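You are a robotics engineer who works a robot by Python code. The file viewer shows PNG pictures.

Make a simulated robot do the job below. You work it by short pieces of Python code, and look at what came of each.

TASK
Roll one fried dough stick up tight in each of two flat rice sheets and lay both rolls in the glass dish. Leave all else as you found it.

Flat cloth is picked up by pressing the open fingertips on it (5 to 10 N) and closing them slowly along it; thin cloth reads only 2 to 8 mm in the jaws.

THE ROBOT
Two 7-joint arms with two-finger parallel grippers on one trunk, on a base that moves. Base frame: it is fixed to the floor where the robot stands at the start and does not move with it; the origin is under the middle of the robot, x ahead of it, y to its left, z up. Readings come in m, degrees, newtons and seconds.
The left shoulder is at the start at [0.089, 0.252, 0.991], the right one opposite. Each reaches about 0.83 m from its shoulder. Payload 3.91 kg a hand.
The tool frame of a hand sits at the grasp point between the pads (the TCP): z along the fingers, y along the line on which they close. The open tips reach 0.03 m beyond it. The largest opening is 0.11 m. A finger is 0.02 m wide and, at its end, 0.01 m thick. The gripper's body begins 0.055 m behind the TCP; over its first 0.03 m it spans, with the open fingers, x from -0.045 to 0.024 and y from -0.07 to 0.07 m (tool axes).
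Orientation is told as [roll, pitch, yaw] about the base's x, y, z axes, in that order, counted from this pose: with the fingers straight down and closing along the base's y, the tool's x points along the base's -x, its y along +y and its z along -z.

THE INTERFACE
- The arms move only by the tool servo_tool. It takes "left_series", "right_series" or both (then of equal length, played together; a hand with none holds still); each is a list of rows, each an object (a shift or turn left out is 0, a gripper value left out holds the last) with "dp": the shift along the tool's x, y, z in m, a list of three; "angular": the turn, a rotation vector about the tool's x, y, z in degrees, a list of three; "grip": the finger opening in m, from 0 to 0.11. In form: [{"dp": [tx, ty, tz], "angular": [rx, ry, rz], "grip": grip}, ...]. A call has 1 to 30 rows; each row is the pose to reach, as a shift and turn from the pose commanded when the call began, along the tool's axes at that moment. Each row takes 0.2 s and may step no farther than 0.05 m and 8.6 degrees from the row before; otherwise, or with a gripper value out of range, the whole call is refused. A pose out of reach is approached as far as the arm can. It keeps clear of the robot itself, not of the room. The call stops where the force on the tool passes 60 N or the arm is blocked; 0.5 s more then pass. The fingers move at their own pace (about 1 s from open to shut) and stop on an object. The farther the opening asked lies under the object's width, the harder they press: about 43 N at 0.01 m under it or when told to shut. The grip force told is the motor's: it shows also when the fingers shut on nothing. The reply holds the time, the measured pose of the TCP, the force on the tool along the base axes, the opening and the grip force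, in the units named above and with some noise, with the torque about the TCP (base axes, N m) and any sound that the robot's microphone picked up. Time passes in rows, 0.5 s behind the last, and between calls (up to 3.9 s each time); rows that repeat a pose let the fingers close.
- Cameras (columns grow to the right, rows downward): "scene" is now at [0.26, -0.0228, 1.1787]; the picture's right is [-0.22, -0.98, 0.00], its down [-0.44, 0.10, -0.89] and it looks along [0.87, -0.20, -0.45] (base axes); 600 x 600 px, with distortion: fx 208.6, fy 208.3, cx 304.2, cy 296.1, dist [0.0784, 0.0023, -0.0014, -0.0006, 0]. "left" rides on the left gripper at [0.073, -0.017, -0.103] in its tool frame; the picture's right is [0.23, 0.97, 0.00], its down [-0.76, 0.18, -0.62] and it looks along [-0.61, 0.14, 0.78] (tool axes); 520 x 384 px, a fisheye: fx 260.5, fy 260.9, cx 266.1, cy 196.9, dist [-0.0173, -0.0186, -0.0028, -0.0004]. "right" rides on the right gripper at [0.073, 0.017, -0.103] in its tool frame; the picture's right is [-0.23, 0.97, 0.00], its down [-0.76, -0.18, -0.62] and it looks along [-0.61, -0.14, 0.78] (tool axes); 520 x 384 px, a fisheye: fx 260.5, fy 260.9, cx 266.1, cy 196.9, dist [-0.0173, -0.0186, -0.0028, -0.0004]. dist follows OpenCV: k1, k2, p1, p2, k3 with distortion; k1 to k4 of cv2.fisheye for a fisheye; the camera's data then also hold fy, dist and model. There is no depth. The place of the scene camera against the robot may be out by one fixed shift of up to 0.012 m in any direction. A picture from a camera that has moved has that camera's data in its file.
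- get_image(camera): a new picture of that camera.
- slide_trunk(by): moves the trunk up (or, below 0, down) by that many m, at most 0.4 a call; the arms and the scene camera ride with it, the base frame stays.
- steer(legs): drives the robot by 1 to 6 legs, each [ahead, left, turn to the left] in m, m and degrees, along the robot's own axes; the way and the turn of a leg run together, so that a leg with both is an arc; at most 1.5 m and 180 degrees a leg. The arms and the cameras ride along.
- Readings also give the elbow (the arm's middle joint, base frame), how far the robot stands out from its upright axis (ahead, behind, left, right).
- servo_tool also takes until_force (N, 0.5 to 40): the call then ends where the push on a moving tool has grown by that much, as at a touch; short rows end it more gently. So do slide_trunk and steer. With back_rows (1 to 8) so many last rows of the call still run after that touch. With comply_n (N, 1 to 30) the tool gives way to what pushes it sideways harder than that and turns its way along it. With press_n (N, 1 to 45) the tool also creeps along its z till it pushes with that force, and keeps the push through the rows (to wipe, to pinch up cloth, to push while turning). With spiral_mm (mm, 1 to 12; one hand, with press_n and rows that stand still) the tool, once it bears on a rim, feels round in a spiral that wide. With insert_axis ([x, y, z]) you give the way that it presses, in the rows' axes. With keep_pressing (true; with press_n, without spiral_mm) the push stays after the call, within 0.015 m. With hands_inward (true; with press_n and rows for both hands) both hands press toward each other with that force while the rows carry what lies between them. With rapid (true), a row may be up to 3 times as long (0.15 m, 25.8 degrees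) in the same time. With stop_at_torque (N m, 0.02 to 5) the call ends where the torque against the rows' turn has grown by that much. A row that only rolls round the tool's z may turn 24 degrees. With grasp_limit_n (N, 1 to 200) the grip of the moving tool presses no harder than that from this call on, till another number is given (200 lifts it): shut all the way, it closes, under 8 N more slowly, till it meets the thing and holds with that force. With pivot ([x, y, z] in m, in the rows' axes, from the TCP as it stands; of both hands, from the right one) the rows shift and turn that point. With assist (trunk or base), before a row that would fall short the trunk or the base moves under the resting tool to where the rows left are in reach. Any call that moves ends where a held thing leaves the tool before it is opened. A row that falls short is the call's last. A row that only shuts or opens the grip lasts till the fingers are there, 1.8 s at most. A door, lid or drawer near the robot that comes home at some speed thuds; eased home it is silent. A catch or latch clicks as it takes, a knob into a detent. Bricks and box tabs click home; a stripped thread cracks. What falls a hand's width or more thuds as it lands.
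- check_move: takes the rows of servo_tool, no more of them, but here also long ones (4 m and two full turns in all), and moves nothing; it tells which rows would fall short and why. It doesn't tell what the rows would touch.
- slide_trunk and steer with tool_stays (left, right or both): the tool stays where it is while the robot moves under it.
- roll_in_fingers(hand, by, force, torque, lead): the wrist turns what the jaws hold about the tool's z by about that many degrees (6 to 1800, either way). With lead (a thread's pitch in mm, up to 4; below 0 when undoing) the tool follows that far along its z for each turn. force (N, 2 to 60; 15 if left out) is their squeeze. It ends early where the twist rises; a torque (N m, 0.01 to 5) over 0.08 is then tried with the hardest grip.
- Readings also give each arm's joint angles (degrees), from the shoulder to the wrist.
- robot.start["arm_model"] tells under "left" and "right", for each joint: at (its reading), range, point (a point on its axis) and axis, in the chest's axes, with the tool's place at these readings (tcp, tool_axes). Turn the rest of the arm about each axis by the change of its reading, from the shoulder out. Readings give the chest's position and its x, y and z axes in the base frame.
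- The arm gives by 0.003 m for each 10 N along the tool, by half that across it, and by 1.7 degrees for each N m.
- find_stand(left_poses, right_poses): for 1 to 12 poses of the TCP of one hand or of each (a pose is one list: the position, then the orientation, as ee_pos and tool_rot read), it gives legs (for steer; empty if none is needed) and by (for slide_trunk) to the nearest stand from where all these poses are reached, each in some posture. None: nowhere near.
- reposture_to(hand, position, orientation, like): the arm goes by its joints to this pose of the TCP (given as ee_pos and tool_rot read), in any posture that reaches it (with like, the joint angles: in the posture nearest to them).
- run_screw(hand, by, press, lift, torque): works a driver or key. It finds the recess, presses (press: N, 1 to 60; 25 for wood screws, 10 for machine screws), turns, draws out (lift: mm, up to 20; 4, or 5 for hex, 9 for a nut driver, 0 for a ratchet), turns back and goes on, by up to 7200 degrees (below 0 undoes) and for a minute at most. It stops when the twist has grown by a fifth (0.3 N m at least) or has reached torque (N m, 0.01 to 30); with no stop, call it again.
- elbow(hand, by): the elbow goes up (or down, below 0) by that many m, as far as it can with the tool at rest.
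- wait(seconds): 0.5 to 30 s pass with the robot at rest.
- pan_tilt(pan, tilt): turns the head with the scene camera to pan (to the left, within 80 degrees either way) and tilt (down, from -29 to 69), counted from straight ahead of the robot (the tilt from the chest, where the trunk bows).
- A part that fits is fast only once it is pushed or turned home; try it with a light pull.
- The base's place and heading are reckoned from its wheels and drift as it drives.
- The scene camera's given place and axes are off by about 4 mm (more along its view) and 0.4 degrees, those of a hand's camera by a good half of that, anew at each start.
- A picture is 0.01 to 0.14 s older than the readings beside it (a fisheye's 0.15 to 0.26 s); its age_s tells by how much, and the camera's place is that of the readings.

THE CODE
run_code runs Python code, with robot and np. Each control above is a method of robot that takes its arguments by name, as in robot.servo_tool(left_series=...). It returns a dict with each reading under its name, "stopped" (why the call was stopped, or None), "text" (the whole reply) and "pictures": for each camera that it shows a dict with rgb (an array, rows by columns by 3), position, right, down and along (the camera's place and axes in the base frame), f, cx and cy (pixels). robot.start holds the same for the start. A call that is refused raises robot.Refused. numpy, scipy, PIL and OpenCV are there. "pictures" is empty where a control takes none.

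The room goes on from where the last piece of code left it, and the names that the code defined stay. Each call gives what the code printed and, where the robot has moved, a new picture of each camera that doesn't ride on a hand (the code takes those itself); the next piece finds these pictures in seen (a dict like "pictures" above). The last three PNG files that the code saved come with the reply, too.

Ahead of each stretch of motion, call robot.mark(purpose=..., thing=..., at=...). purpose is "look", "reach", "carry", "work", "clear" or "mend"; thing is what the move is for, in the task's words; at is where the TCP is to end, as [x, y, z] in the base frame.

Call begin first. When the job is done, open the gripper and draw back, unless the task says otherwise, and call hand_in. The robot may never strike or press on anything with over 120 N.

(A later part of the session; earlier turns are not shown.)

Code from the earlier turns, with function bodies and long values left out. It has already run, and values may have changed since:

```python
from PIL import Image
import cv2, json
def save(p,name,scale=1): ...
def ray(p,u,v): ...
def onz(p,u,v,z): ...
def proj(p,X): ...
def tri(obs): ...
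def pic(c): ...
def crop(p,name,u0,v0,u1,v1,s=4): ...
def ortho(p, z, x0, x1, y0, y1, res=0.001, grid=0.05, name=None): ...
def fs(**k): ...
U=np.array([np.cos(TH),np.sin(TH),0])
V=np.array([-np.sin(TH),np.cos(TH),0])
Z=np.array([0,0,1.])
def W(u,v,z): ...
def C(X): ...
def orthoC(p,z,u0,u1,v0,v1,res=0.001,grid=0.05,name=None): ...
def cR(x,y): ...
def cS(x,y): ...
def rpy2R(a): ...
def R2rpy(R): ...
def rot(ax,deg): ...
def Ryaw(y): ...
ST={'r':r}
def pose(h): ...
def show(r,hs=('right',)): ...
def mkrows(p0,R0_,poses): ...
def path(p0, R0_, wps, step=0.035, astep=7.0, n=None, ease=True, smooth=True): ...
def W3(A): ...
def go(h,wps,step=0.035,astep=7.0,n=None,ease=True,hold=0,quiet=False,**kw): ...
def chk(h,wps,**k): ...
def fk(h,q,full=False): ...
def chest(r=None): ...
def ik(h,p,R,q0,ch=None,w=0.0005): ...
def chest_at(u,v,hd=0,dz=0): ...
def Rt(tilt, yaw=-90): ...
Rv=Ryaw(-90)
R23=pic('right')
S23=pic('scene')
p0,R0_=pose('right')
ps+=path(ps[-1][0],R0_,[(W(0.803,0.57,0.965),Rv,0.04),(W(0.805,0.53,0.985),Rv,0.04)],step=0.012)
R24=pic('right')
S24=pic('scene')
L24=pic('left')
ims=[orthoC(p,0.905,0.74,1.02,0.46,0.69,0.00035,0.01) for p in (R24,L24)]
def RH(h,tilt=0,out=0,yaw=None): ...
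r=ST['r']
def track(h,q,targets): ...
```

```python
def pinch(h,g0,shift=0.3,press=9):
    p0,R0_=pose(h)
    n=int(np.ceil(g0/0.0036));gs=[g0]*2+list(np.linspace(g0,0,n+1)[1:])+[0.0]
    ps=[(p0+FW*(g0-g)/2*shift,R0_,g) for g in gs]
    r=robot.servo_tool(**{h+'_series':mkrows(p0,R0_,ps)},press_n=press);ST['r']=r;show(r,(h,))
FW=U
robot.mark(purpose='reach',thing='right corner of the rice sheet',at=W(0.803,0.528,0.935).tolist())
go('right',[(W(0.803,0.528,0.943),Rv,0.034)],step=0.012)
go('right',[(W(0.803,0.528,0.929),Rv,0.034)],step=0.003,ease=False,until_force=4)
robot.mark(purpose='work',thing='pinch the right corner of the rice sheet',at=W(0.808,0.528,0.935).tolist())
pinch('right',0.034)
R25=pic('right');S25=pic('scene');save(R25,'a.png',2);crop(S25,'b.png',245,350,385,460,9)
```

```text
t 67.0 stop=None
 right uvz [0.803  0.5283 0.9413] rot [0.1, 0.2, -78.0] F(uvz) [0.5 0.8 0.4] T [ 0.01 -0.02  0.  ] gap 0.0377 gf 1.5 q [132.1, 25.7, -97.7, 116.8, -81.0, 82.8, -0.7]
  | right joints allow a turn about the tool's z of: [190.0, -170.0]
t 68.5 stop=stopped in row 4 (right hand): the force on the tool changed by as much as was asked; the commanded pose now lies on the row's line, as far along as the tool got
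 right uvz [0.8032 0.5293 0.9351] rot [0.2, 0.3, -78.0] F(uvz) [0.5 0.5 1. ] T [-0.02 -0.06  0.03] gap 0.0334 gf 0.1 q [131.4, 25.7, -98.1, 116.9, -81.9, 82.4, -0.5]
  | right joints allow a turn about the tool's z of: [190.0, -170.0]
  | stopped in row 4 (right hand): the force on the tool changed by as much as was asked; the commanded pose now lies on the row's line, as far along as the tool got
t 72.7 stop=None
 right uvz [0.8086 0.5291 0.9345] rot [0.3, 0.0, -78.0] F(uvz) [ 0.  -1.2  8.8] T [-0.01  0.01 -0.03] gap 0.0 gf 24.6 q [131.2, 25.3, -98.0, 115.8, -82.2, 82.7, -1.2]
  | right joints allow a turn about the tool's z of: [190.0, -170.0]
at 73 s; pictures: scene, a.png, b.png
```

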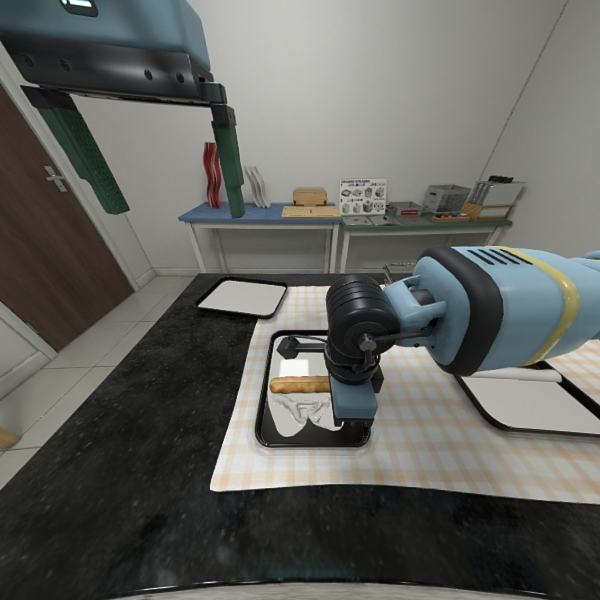

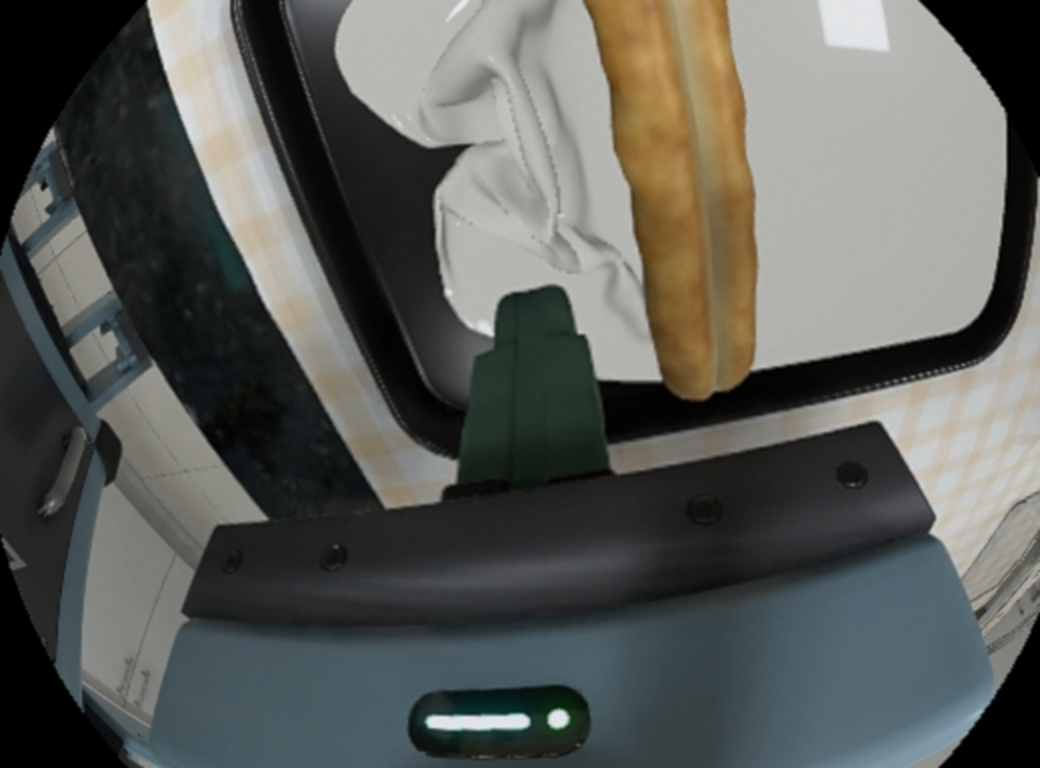

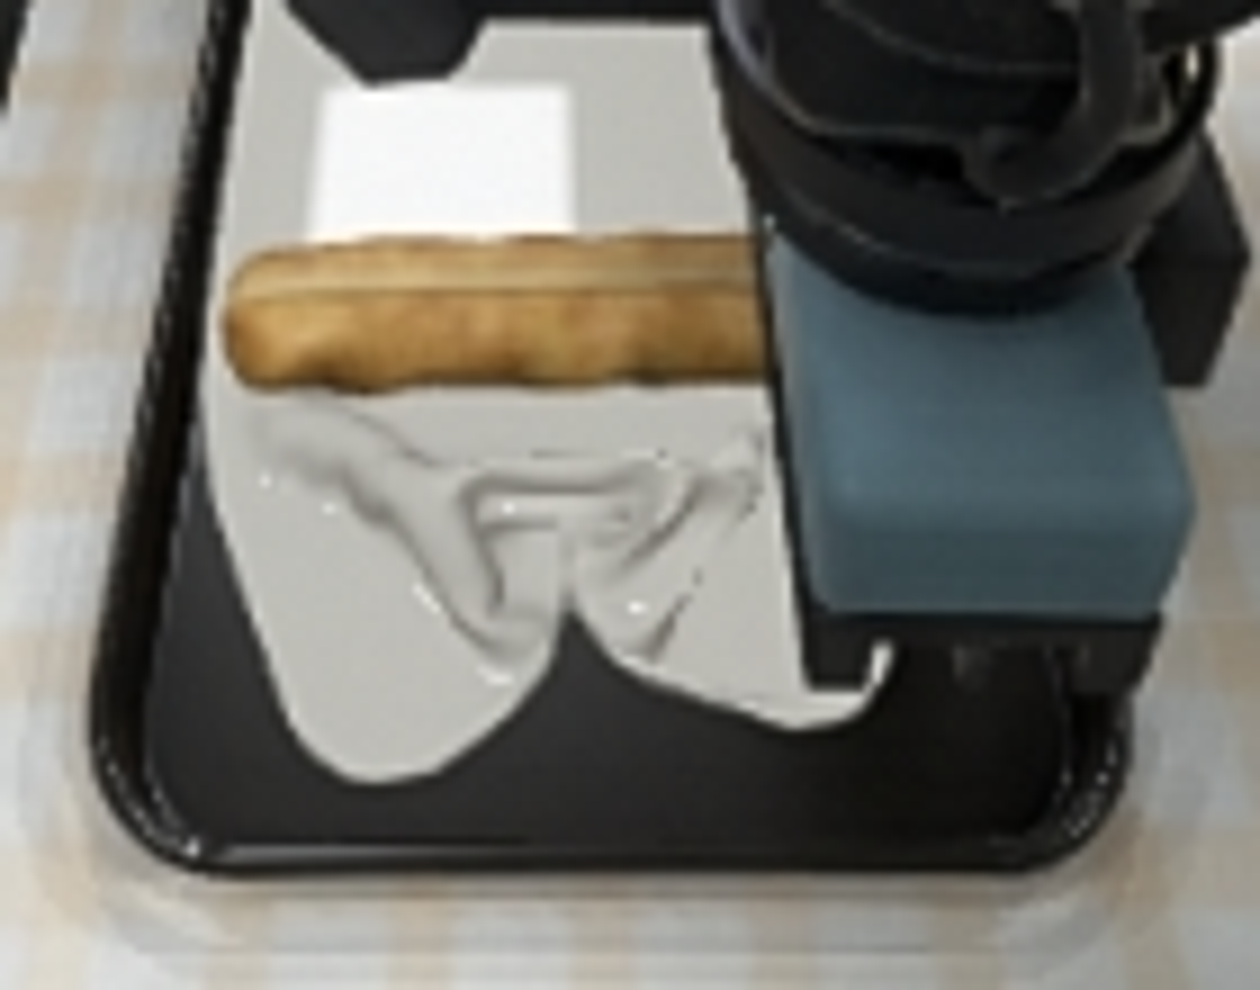

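```python
robot.mark(purpose='mend',thing='pinch the right corner of the rice sheet again',at=W(0.803,0.53,0.935).tolist())
go('right',[(W(0.8085,0.529,0.942),Rv,0.0),(W(0.803,0.53,0.948),Rv,0.046)],n=5,hold=1)
R26=pic('right');S26=pic('scene');save(R26,'a.png',2)
orthoC(R26,0.905,0.75,0.88,0.47,0.64,0.00016,0.01,'c.png');
```

```text
t 74.0 stop=None
 right uvz [0.8021 0.529  0.9439] rot [-0.3, 0.0, -77.4] F(uvz) [-0.  -0.2 -0.2] T [ 0.01 -0.02 -0.01] gap 0.0458 gf 0.1 q [131.9, 25.6, -97.0, 116.4, -80.4, 83.7, -1.3]
  | right joints allow a turn about the tool's z of: [190.0, -170.0]
at 74 s; pictures: scene, a.png, c.png
```

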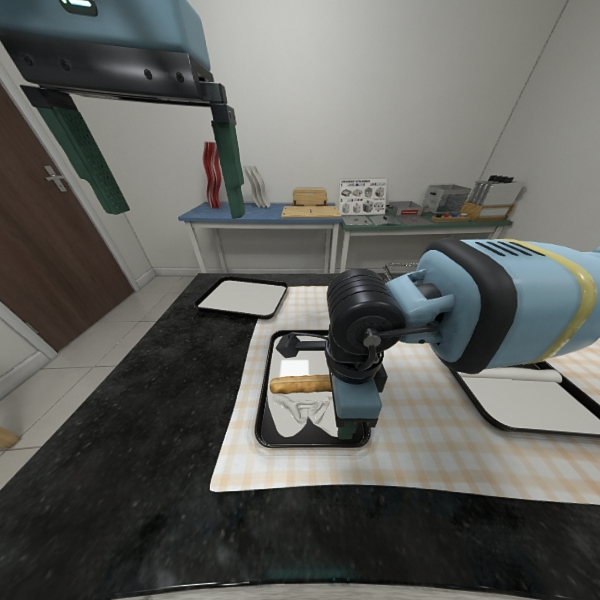

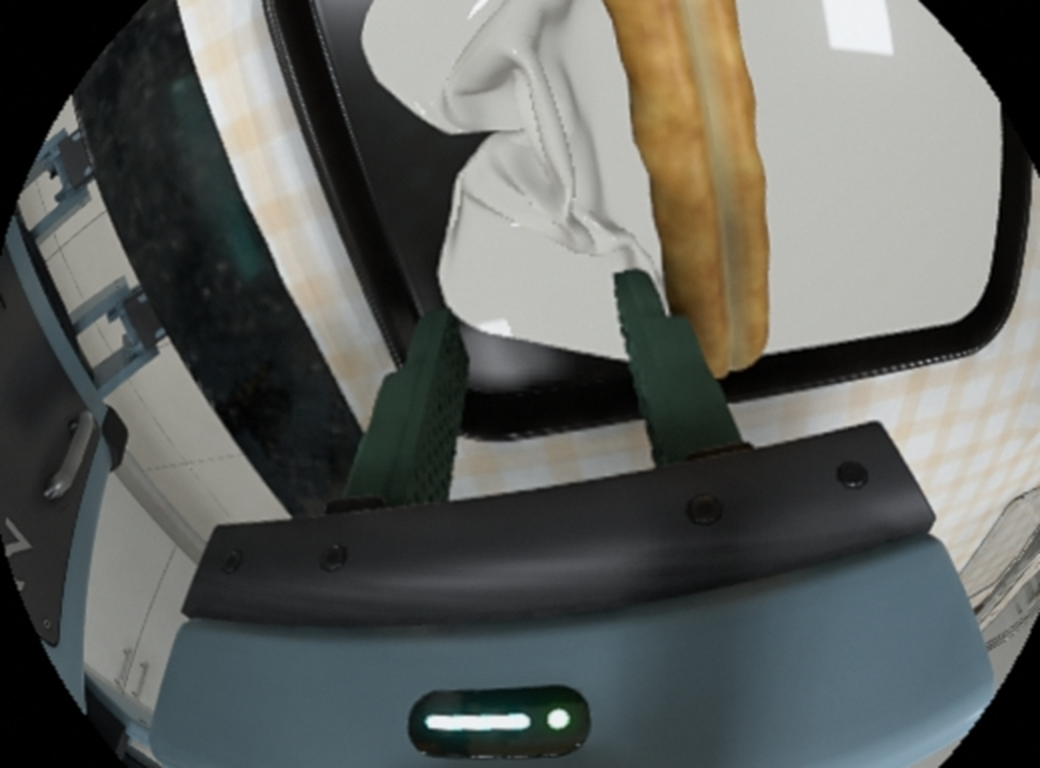

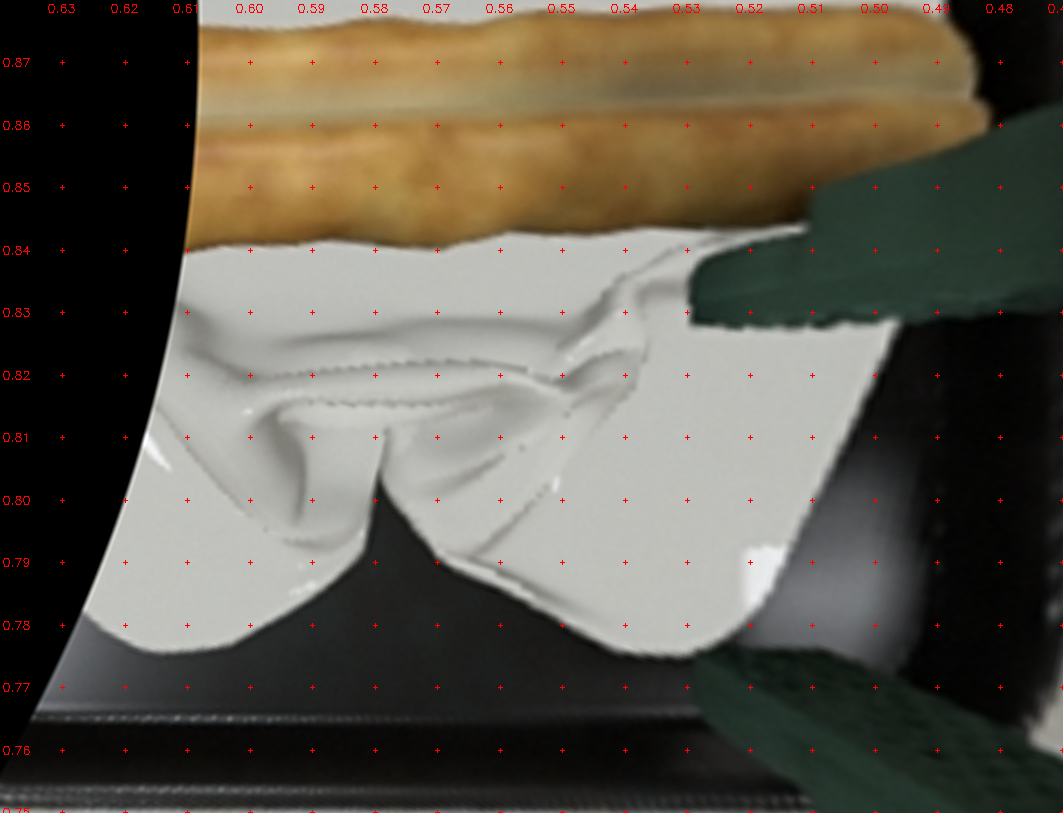

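```python
go('right',[(W(0.8008,0.531,0.929),Rv,0.046)],step=0.003,ease=False,until_force=4)
def squeeze(h,g0,g1,shift=0.3,press=9,pre=2,dg=0.0033,post=1):
    p0,R0_=pose(h)
    n=max(1,int(np.floor((g0-g1)/dg)));gs=[g0]*pre+list(np.linspace(g0,g1,n+1)[1:])+[g1]*post
    ps=[(p0+FW*(g0-g)/2*shift,R0_,max(g,0)) for g in gs]
    r=robot.servo_tool(**{h+'_series':mkrows(p0,R0_,ps)},press_n=press);ST['r']=r;show(r,(h,))
squeeze('right',0.046,0.016)
R27=pic('right');S27=pic('scene');save(R27,'a.png',2)
orthoC(R27,0.905,0.75,0.88,0.47,0.64,0.00016,0.01,'c.png');
```

```text
t 75.8 stop=stopped in row 6 (right hand): the force on the tool changed by as much as was asked; the commanded pose now lies on the row's line, as far along as the tool got
 right uvz [0.8026 0.5312 0.9346] rot [0.3, -0.1, -77.9] F(uvz) [ 0.5 -1.2  0.2] T [-0.03 -0.03  0.  ] gap 0.0458 gf 0.1 q [131.1, 25.1, -97.6, 116.8, -82.3, 83.0, 0.3]
  | right joints allow a turn about the tool's z of: [190.0, -170.0]
  | stopped in row 6 (right hand): the force on the tool changed by as much as was asked; the commanded pose now lies on the row's line, as far along as the tool got
t 82.2 stop=None
 right uvz [0.8065 0.5311 0.9352] rot [0.3, 0.1, -77.7] F(uvz) [-0.7 -0.8  9.4] T [ 0.01 -0.01  0.02] gap 0.0165 gf 0.2 q [130.6, 25.1, -97.4, 115.8, -82.6, 83.2, -1.0]
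  | right joints allow a turn about the tool's z of: [190.0, -170.0]
at 82 s; pictures: scene, a.png, c.png
```

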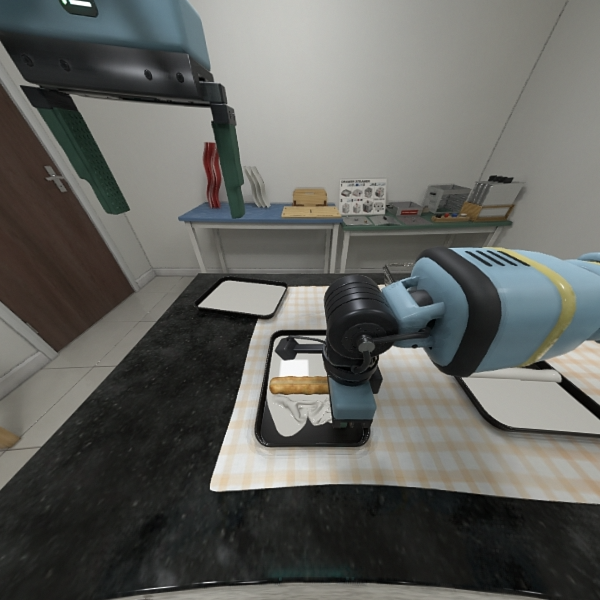

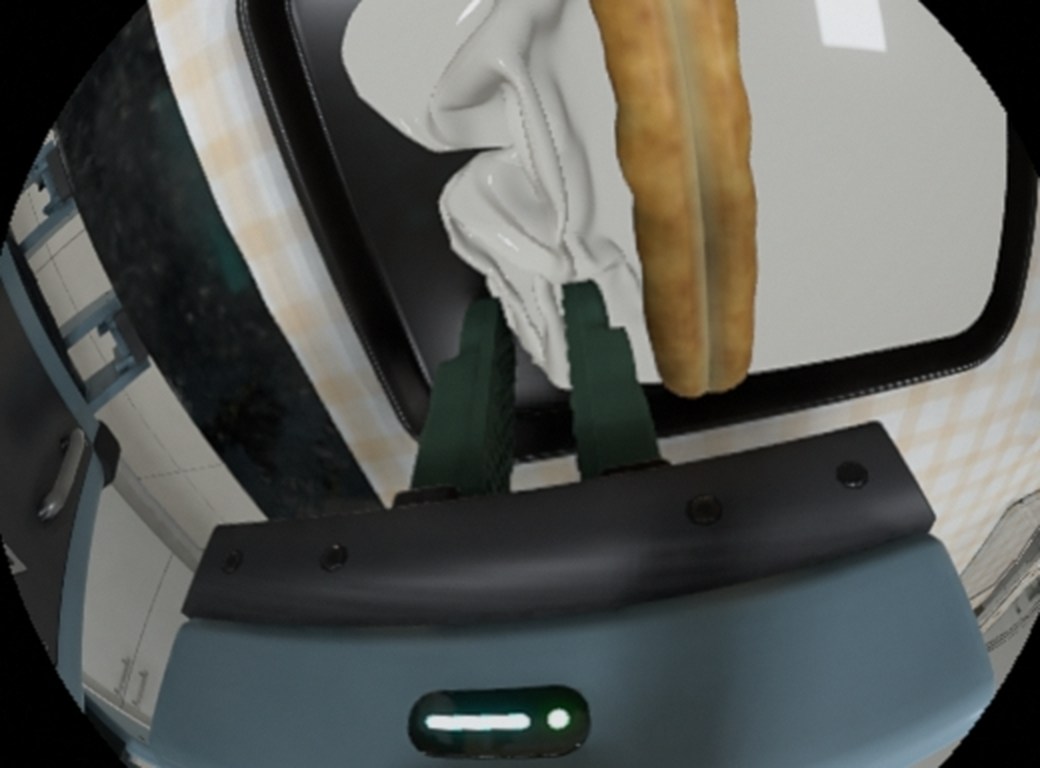

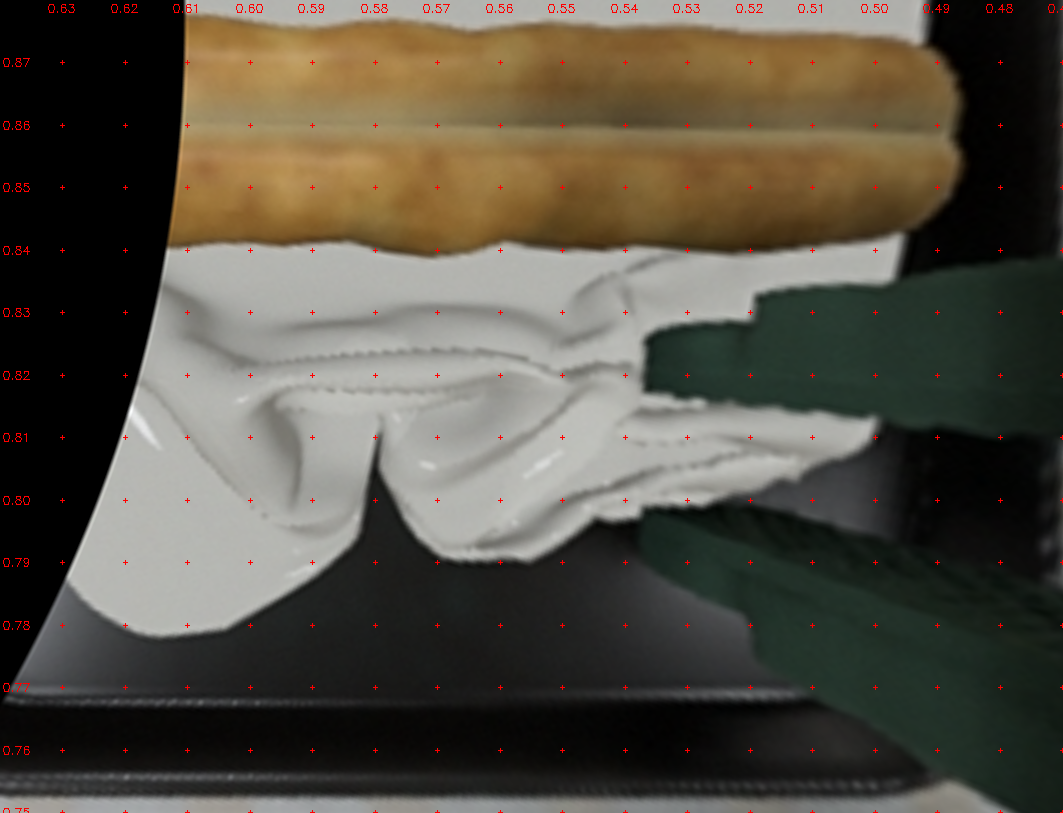

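```python
squeeze('right',0.016,0.0,shift=0,pre=0,dg=0.004)
def go2(wr,wl,step=0.035,astep=7.0,n=None,ease=True,hold=0,check=False,**kw):
    A={}
    for h,w in (('right',wr),('left',wl)):
        if w: A[h]=len(path(*pose(h),w,step,astep,None,ease))
    N=n or max(A.values());ser={}
    for h,w in (('right',wr),('left',wl)):
        if w:
            p0,R0_=pose(h);ps=path(p0,R0_,w,step,astep,N,ease);ps+=[ps[-1]]*hold
            ser[h+'_series']=mkrows(p0,R0_,ps)
    if check: print(robot.check_move(**ser)['text']);return
    r=robot.servo_tool(**ser,**kw);ST['r']=r;show(r,('right','left'));return r
def tip(h,u,v,z,tilt=0,out=0,g=None,d=0.03):
    R=RH(h,tilt,out,-90);return (W(u,v,z)-d*R[:,2],R,g)
go2([tip('right',0.806,0.527,0.915,0,8),tip('right',0.803,0.518,0.92,0,22)],[tip('left',0.80,0.66,1.02,0,4,0.046),tip('left',0.80,0.62,0.93,0,0,0.046)],check=True)
```

```text
t 83.7 stop=None
 right uvz [0.8071 0.5311 0.9352] rot [0.2, 0.0, -77.5] F(uvz) [-0.2 -0.9  8.4] T [ 0.02 -0.09 -0.02] gap 0.0057 gf 10.5 q [130.6, 25.0, -97.4, 115.6, -82.4, 83.4, -1.2]
  | right joints allow a turn about the tool's z of: [190.0, -170.0]
every row is in reach
at 84 s; pictures: scene
```

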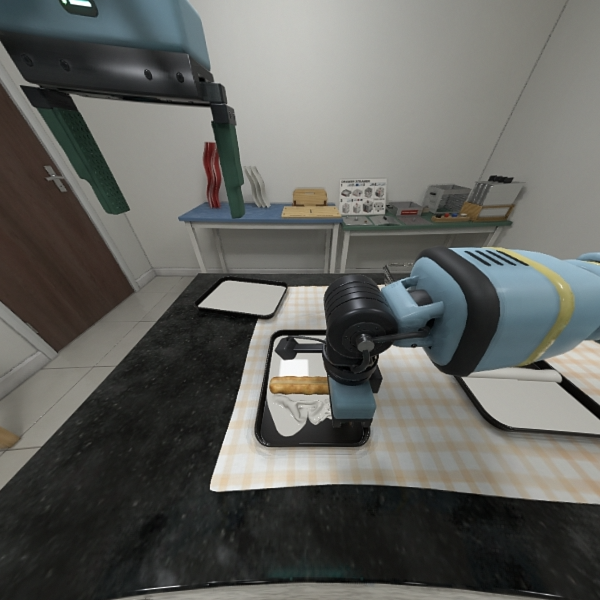

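```python
def pose(h):
    r=ST['r'];p=np.array(r[h+'_ee_pos']);R=rpy2R(r[h+'_tool_rot']);F=np.array(r[h+'_wrist_force'])
    if np.linalg.norm(F)>2:
        z=R[:,2];Fz=(F@z)*z;p=p-Fz*0.0003-(F-Fz)*0.00015
    return p,R
robot.mark(purpose='reach',thing='left corner of the rice sheet',at=W(0.80,0.62,0.935).tolist())
go2([tip('right',0.806,0.528,0.913,0,7),tip('right',0.803,0.516,0.917,0,22)],[tip('left',0.81,0.655,1.02,0,4,0.046),tip('left',0.80,0.62,0.93,0,0,0.046)],step=0.03)
R28=pic('right');S28=pic('scene');L28=pic('left');save(R28,'a.png',2);save(L28,'b.png',2)
orthoC(L28,0.905,0.75,0.88,0.50,0.67,0.00016,0.01,'c.png');
```

```text
t 88.0 stop=None
 right uvz [0.8039 0.5037 0.9431] rot [-0.1, 22.0, -78.0] F(uvz) [0.2 0.9 0.2] T [ 0.01 -0.   -0.02] gap 0.0057 gf 10.5 q [123.5, 43.2, -90.7, 124.6, -83.0, 68.3, -9.6]
 left uvz [0.8022 0.6197 0.962 ] rot [0.1, 0.0, -77.7] F(uvz) [-0.7 -0.3  0. ] T [ 0.02 -0.01  0.01] gap 0.0465 gf 0.0 q [126.3, 19.7, -87.9, 112.4, 97.3, -91.6, 3.5]
  | left joints allow a turn about the tool's z of: [170.0, -170.0]
  | right joints allow a turn about the tool's z of: [180.0, -160.0]
at 88 s; pictures: scene, a.png, b.png, c.png
```

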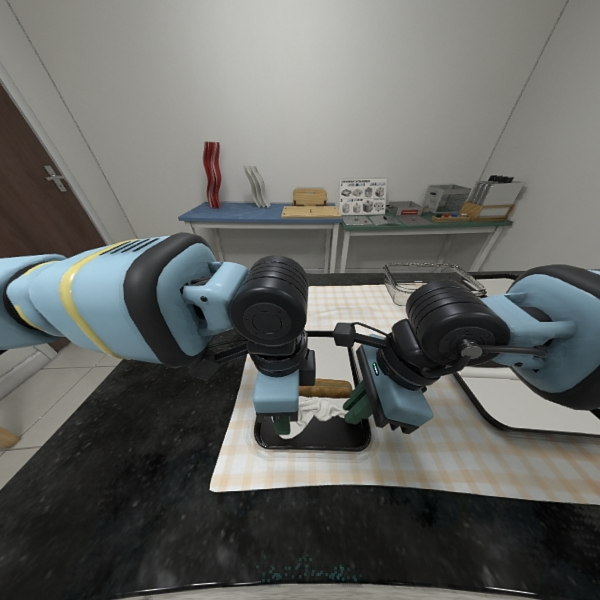

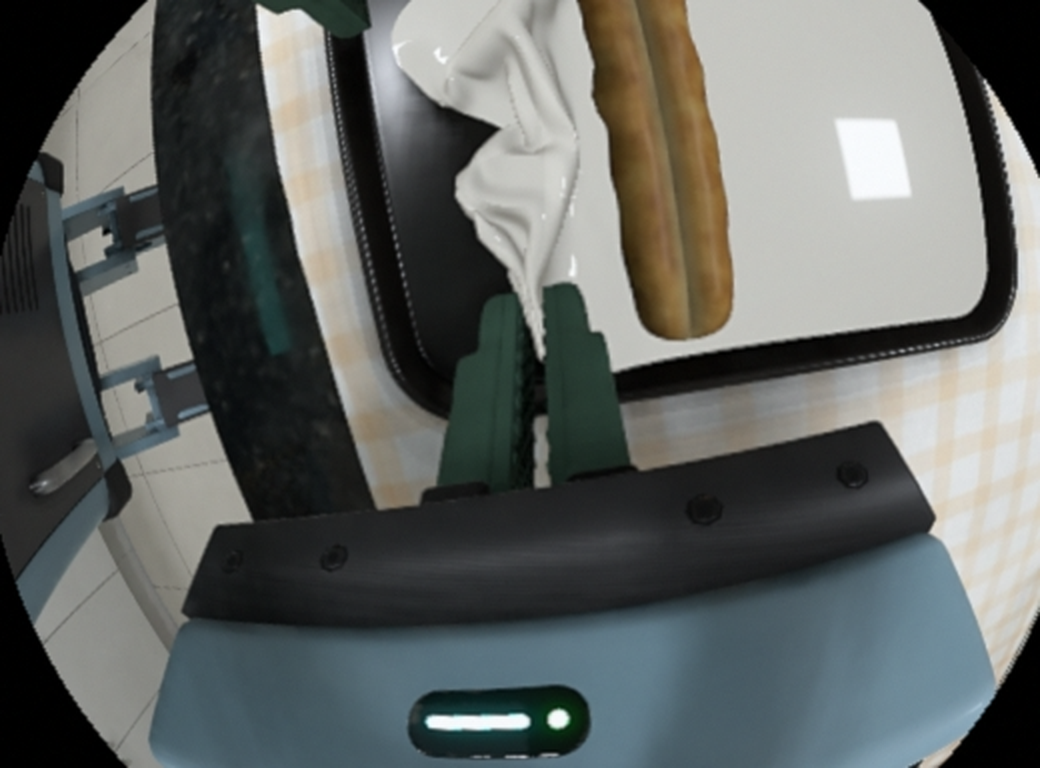

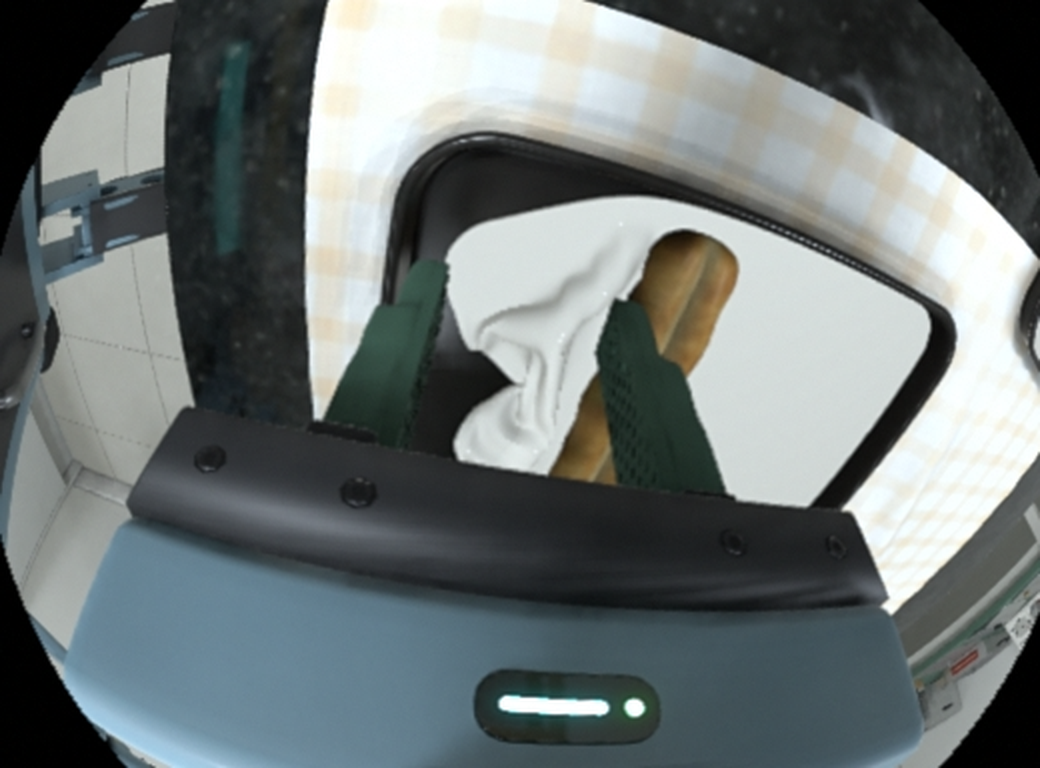

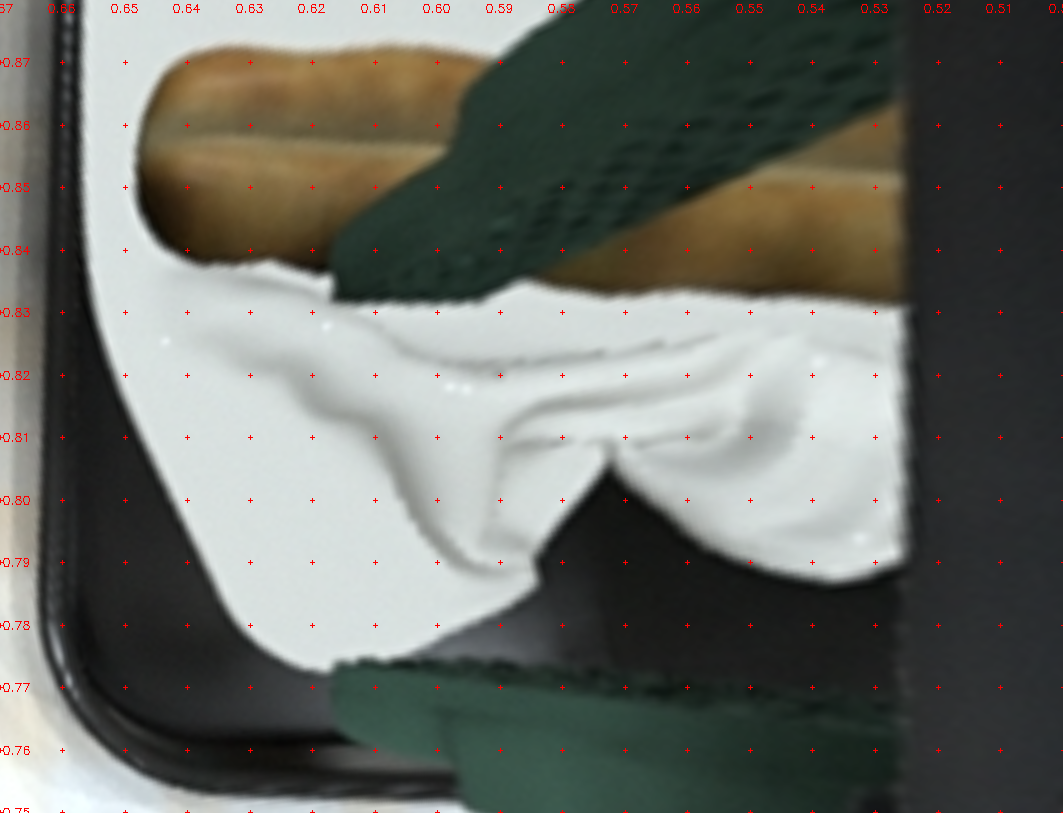

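```python
def fingers(h,p,r=None,name=None,box=(150,90,400,260),s=5):
    r=r or ST['r'];P=np.array(r[h+'_ee_pos']);R=rpy2R(r[h+'_tool_rot']);g=r[h+'_finger_gap']
    im=np.ascontiguousarray(np.asarray(Image.fromarray(p['rgb']).crop(box).resize(((box[2]-box[0])*s,(box[3]-box[1])*s),Image.BICUBIC)))
    for sg in (-1,1):
        pts=np.array([[0.01,sg*g/2,-0.02],[0.01,sg*g/2,0.03],[0.01,sg*(g/2+0.01),0.03],[0.01,sg*(g/2+0.01),0.01]])
        pts2=np.array([[0.01,sg*g/2,0.03],[-0.01,sg*g/2,0.03],[-0.01,sg*g/2,-0.02]])
        for q in (pts,pts2):
            uv=(proj(p,P+q@R.T)+0.5-np.array(box[:2]))*s
            cv2.polylines(im,[uv.astype(np.int32)],False,(255,0,0),1)
    Image.fromarray(im).save(name)
fingers('left',L28,name='a.png');fingers('right',R28,name='b.png')
orthoC(R28,0.905,0.75,0.88,0.50,0.67,0.00016,0.01,'c.png');
```

```text
Traceback (most recent call last):
  File "code42", line 12, in <module>
    fingers('left',L28,name='a.png');fingers('right',R28,name='b.png')
    ~~~~~~~^^^^^^^^^^^^^^^^^^^^^^^^^
  File "code42", line 10, in fingers
    cv2.polylines(im,[uv.astype(np.int32)],False,(255,0,0),1)
    ~~~~~~~~~~~~~^^^^^^^^^^^^^^^^^^^^^^^^^^^^^^^^^^^^^^^^^^^^
cv2.error: OpenCV(4.12.0) :-1: error: (-5:Bad argument) in function 'polylines'
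> Overload resolution failed:
>  - img marked as output argument, but provided NumPy array marked as readonly
>  - Expected Ptr<cv::UMat> for argument 'img'
at 88 s; pictures: none, as the robot has not moved
```

```python
def fingers(h,p,r=None,name=None,box=(150,90,400,260),s=5):
    r=r or ST['r'];P=np.array(r[h+'_ee_pos']);R=rpy2R(r[h+'_tool_rot']);g=r[h+'_finger_gap']
    im=np.array(Image.fromarray(p['rgb']).crop(box).resize(((box[2]-box[0])*s,(box[3]-box[1])*s),Image.BICUBIC))
    for sg in (-1,1):
        pts=np.array([[0.01,sg*g/2,-0.02],[0.01,sg*g/2,0.03],[0.01,sg*(g/2+0.01),0.03],[0.01,sg*(g/2+0.01),0.01]])
        pts2=np.array([[0.01,sg*g/2,0.03],[-0.01,sg*g/2,0.03],[-0.01,sg*g/2,-0.02]])
        for q in (pts,pts2):
            uv=(proj(p,P+q@R.T)+0.5-np.array(box[:2]))*s
            cv2.polylines(im,[uv.astype(np.int32)],False,(255,0,0),1)
    Image.fromarray(im).save(name)
fingers('left',L28,name='a.png');fingers('right',R28,name='b.png')
orthoC(R28,0.905,0.75,0.88,0.50,0.67,0.00016,0.01,'c.png');
```

```text
at 88 s; pictures: a.png, b.png, c.png
```

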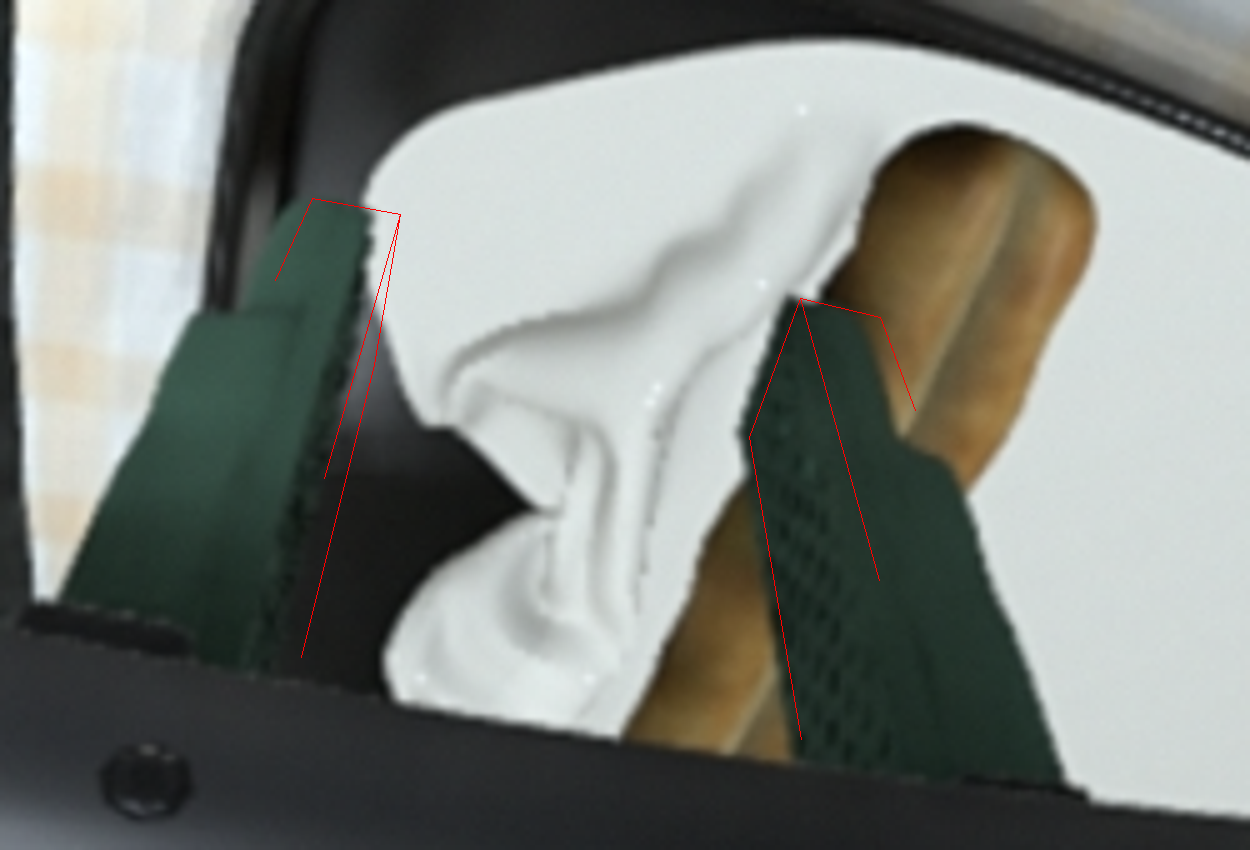

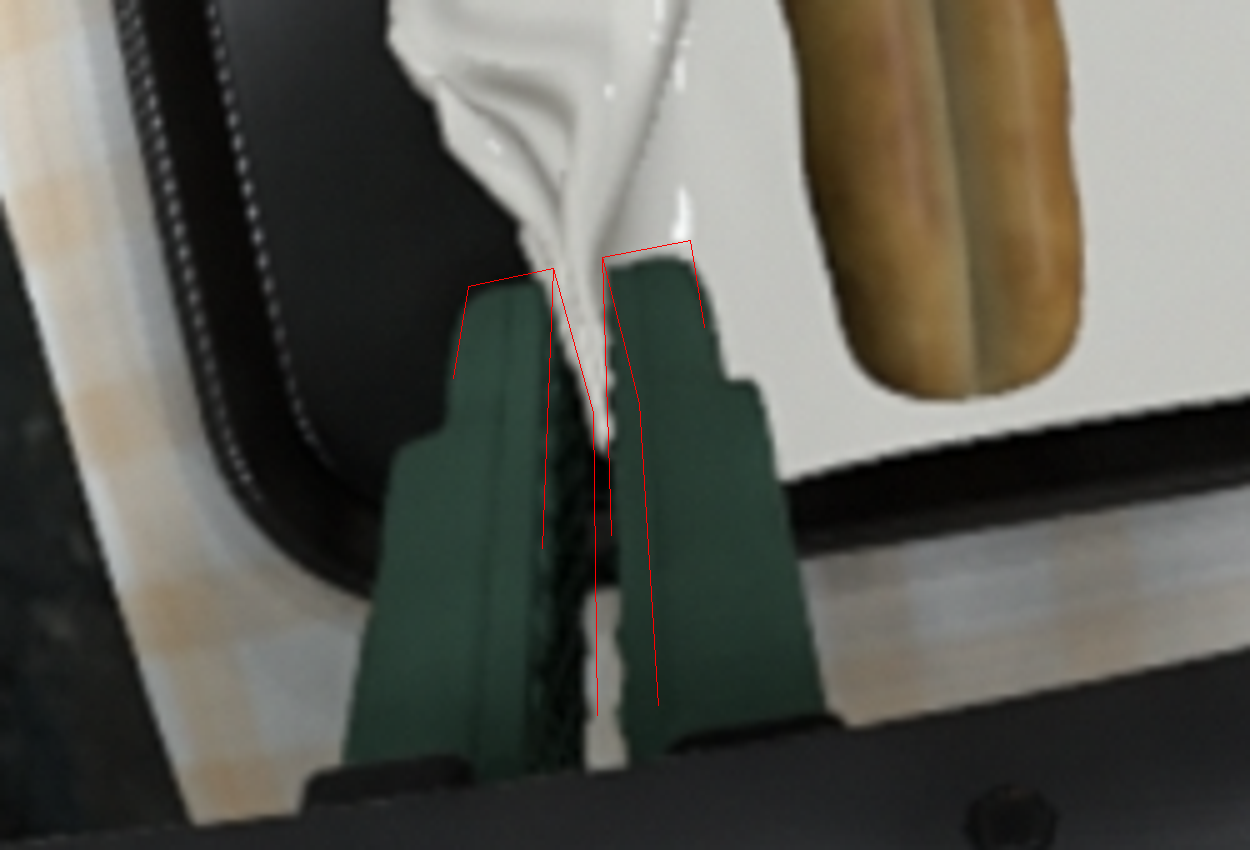

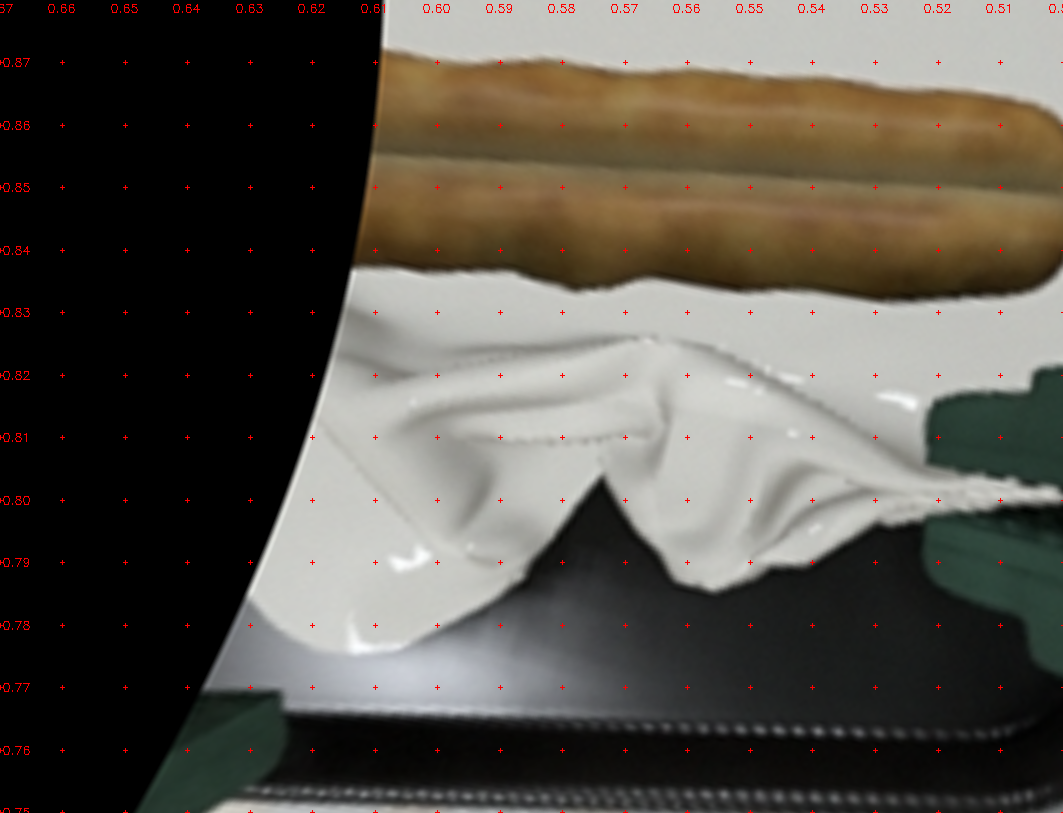

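```python
go('left',[(W(0.7992,0.621,0.943),Rv,0.046)],step=0.008)
go('left',[(W(0.7992,0.621,0.929),Rv,0.046)],step=0.003,ease=False,until_force=4)
robot.mark(purpose='work',thing='pinch the left corner of the rice sheet',at=W(0.805,0.621,0.935).tolist())
squeeze('left',0.046,0.0,shift=0.25,press=8,pre=1,dg=0.004)
R29=pic('right');S29=pic('scene');L29=pic('left');save(R29,'a.png',2);save(L29,'b.png',2);crop(S29,'c.png',245,350,385,460,9)
```

```text
t 89.1 stop=None
 left uvz [0.7977 0.6193 0.9415] rot [0.1, -0.1, -77.7] F(uvz) [-0.4  0.3  0.7] T [-0.05 -0.04 -0.03] gap 0.0465 gf 0.0 q [123.2, 20.0, -90.3, 113.5, 93.9, -89.4, 4.1]
  | left joints allow a turn about the tool's z of: [170.0, -170.0]
t 90.5 stop=stopped in row 5 (left hand): the force on the tool changed by as much as was asked; the commanded pose now lies on the row's line, as far along as the tool got
 left uvz [0.8008 0.6211 0.9361] rot [0.2, 0.0, -77.7] F(uvz) [-0.1  0.1  1.3] T [-0.03  0.01  0.  ] gap 0.0465 gf 0.1 q [122.6, 20.1, -90.7, 113.5, 93.2, -89.1, 3.9]
  | left joints allow a turn about the tool's z of: [170.0, -170.0]
  | stopped in row 5 (left hand): the force on the tool changed by as much as was asked; the commanded pose now lies on the row's line, as far along as the tool got
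t 103.8 stop=None
 left uvz [0.8053 0.6212 0.9359] rot [0.3, -0.2, -78.1] F(uvz) [-0.3 -0.8  6.3] T [ 0.03 -0.04  0.02] gap 0.0041 gf 8.2 q [122.1, 20.1, -90.3, 112.4, 92.7, -89.4, 2.6]
  | left joints allow a turn about the tool's z of: [170.0, -170.0]
at 104 s; pictures: scene, a.png, b.png, c.png
```

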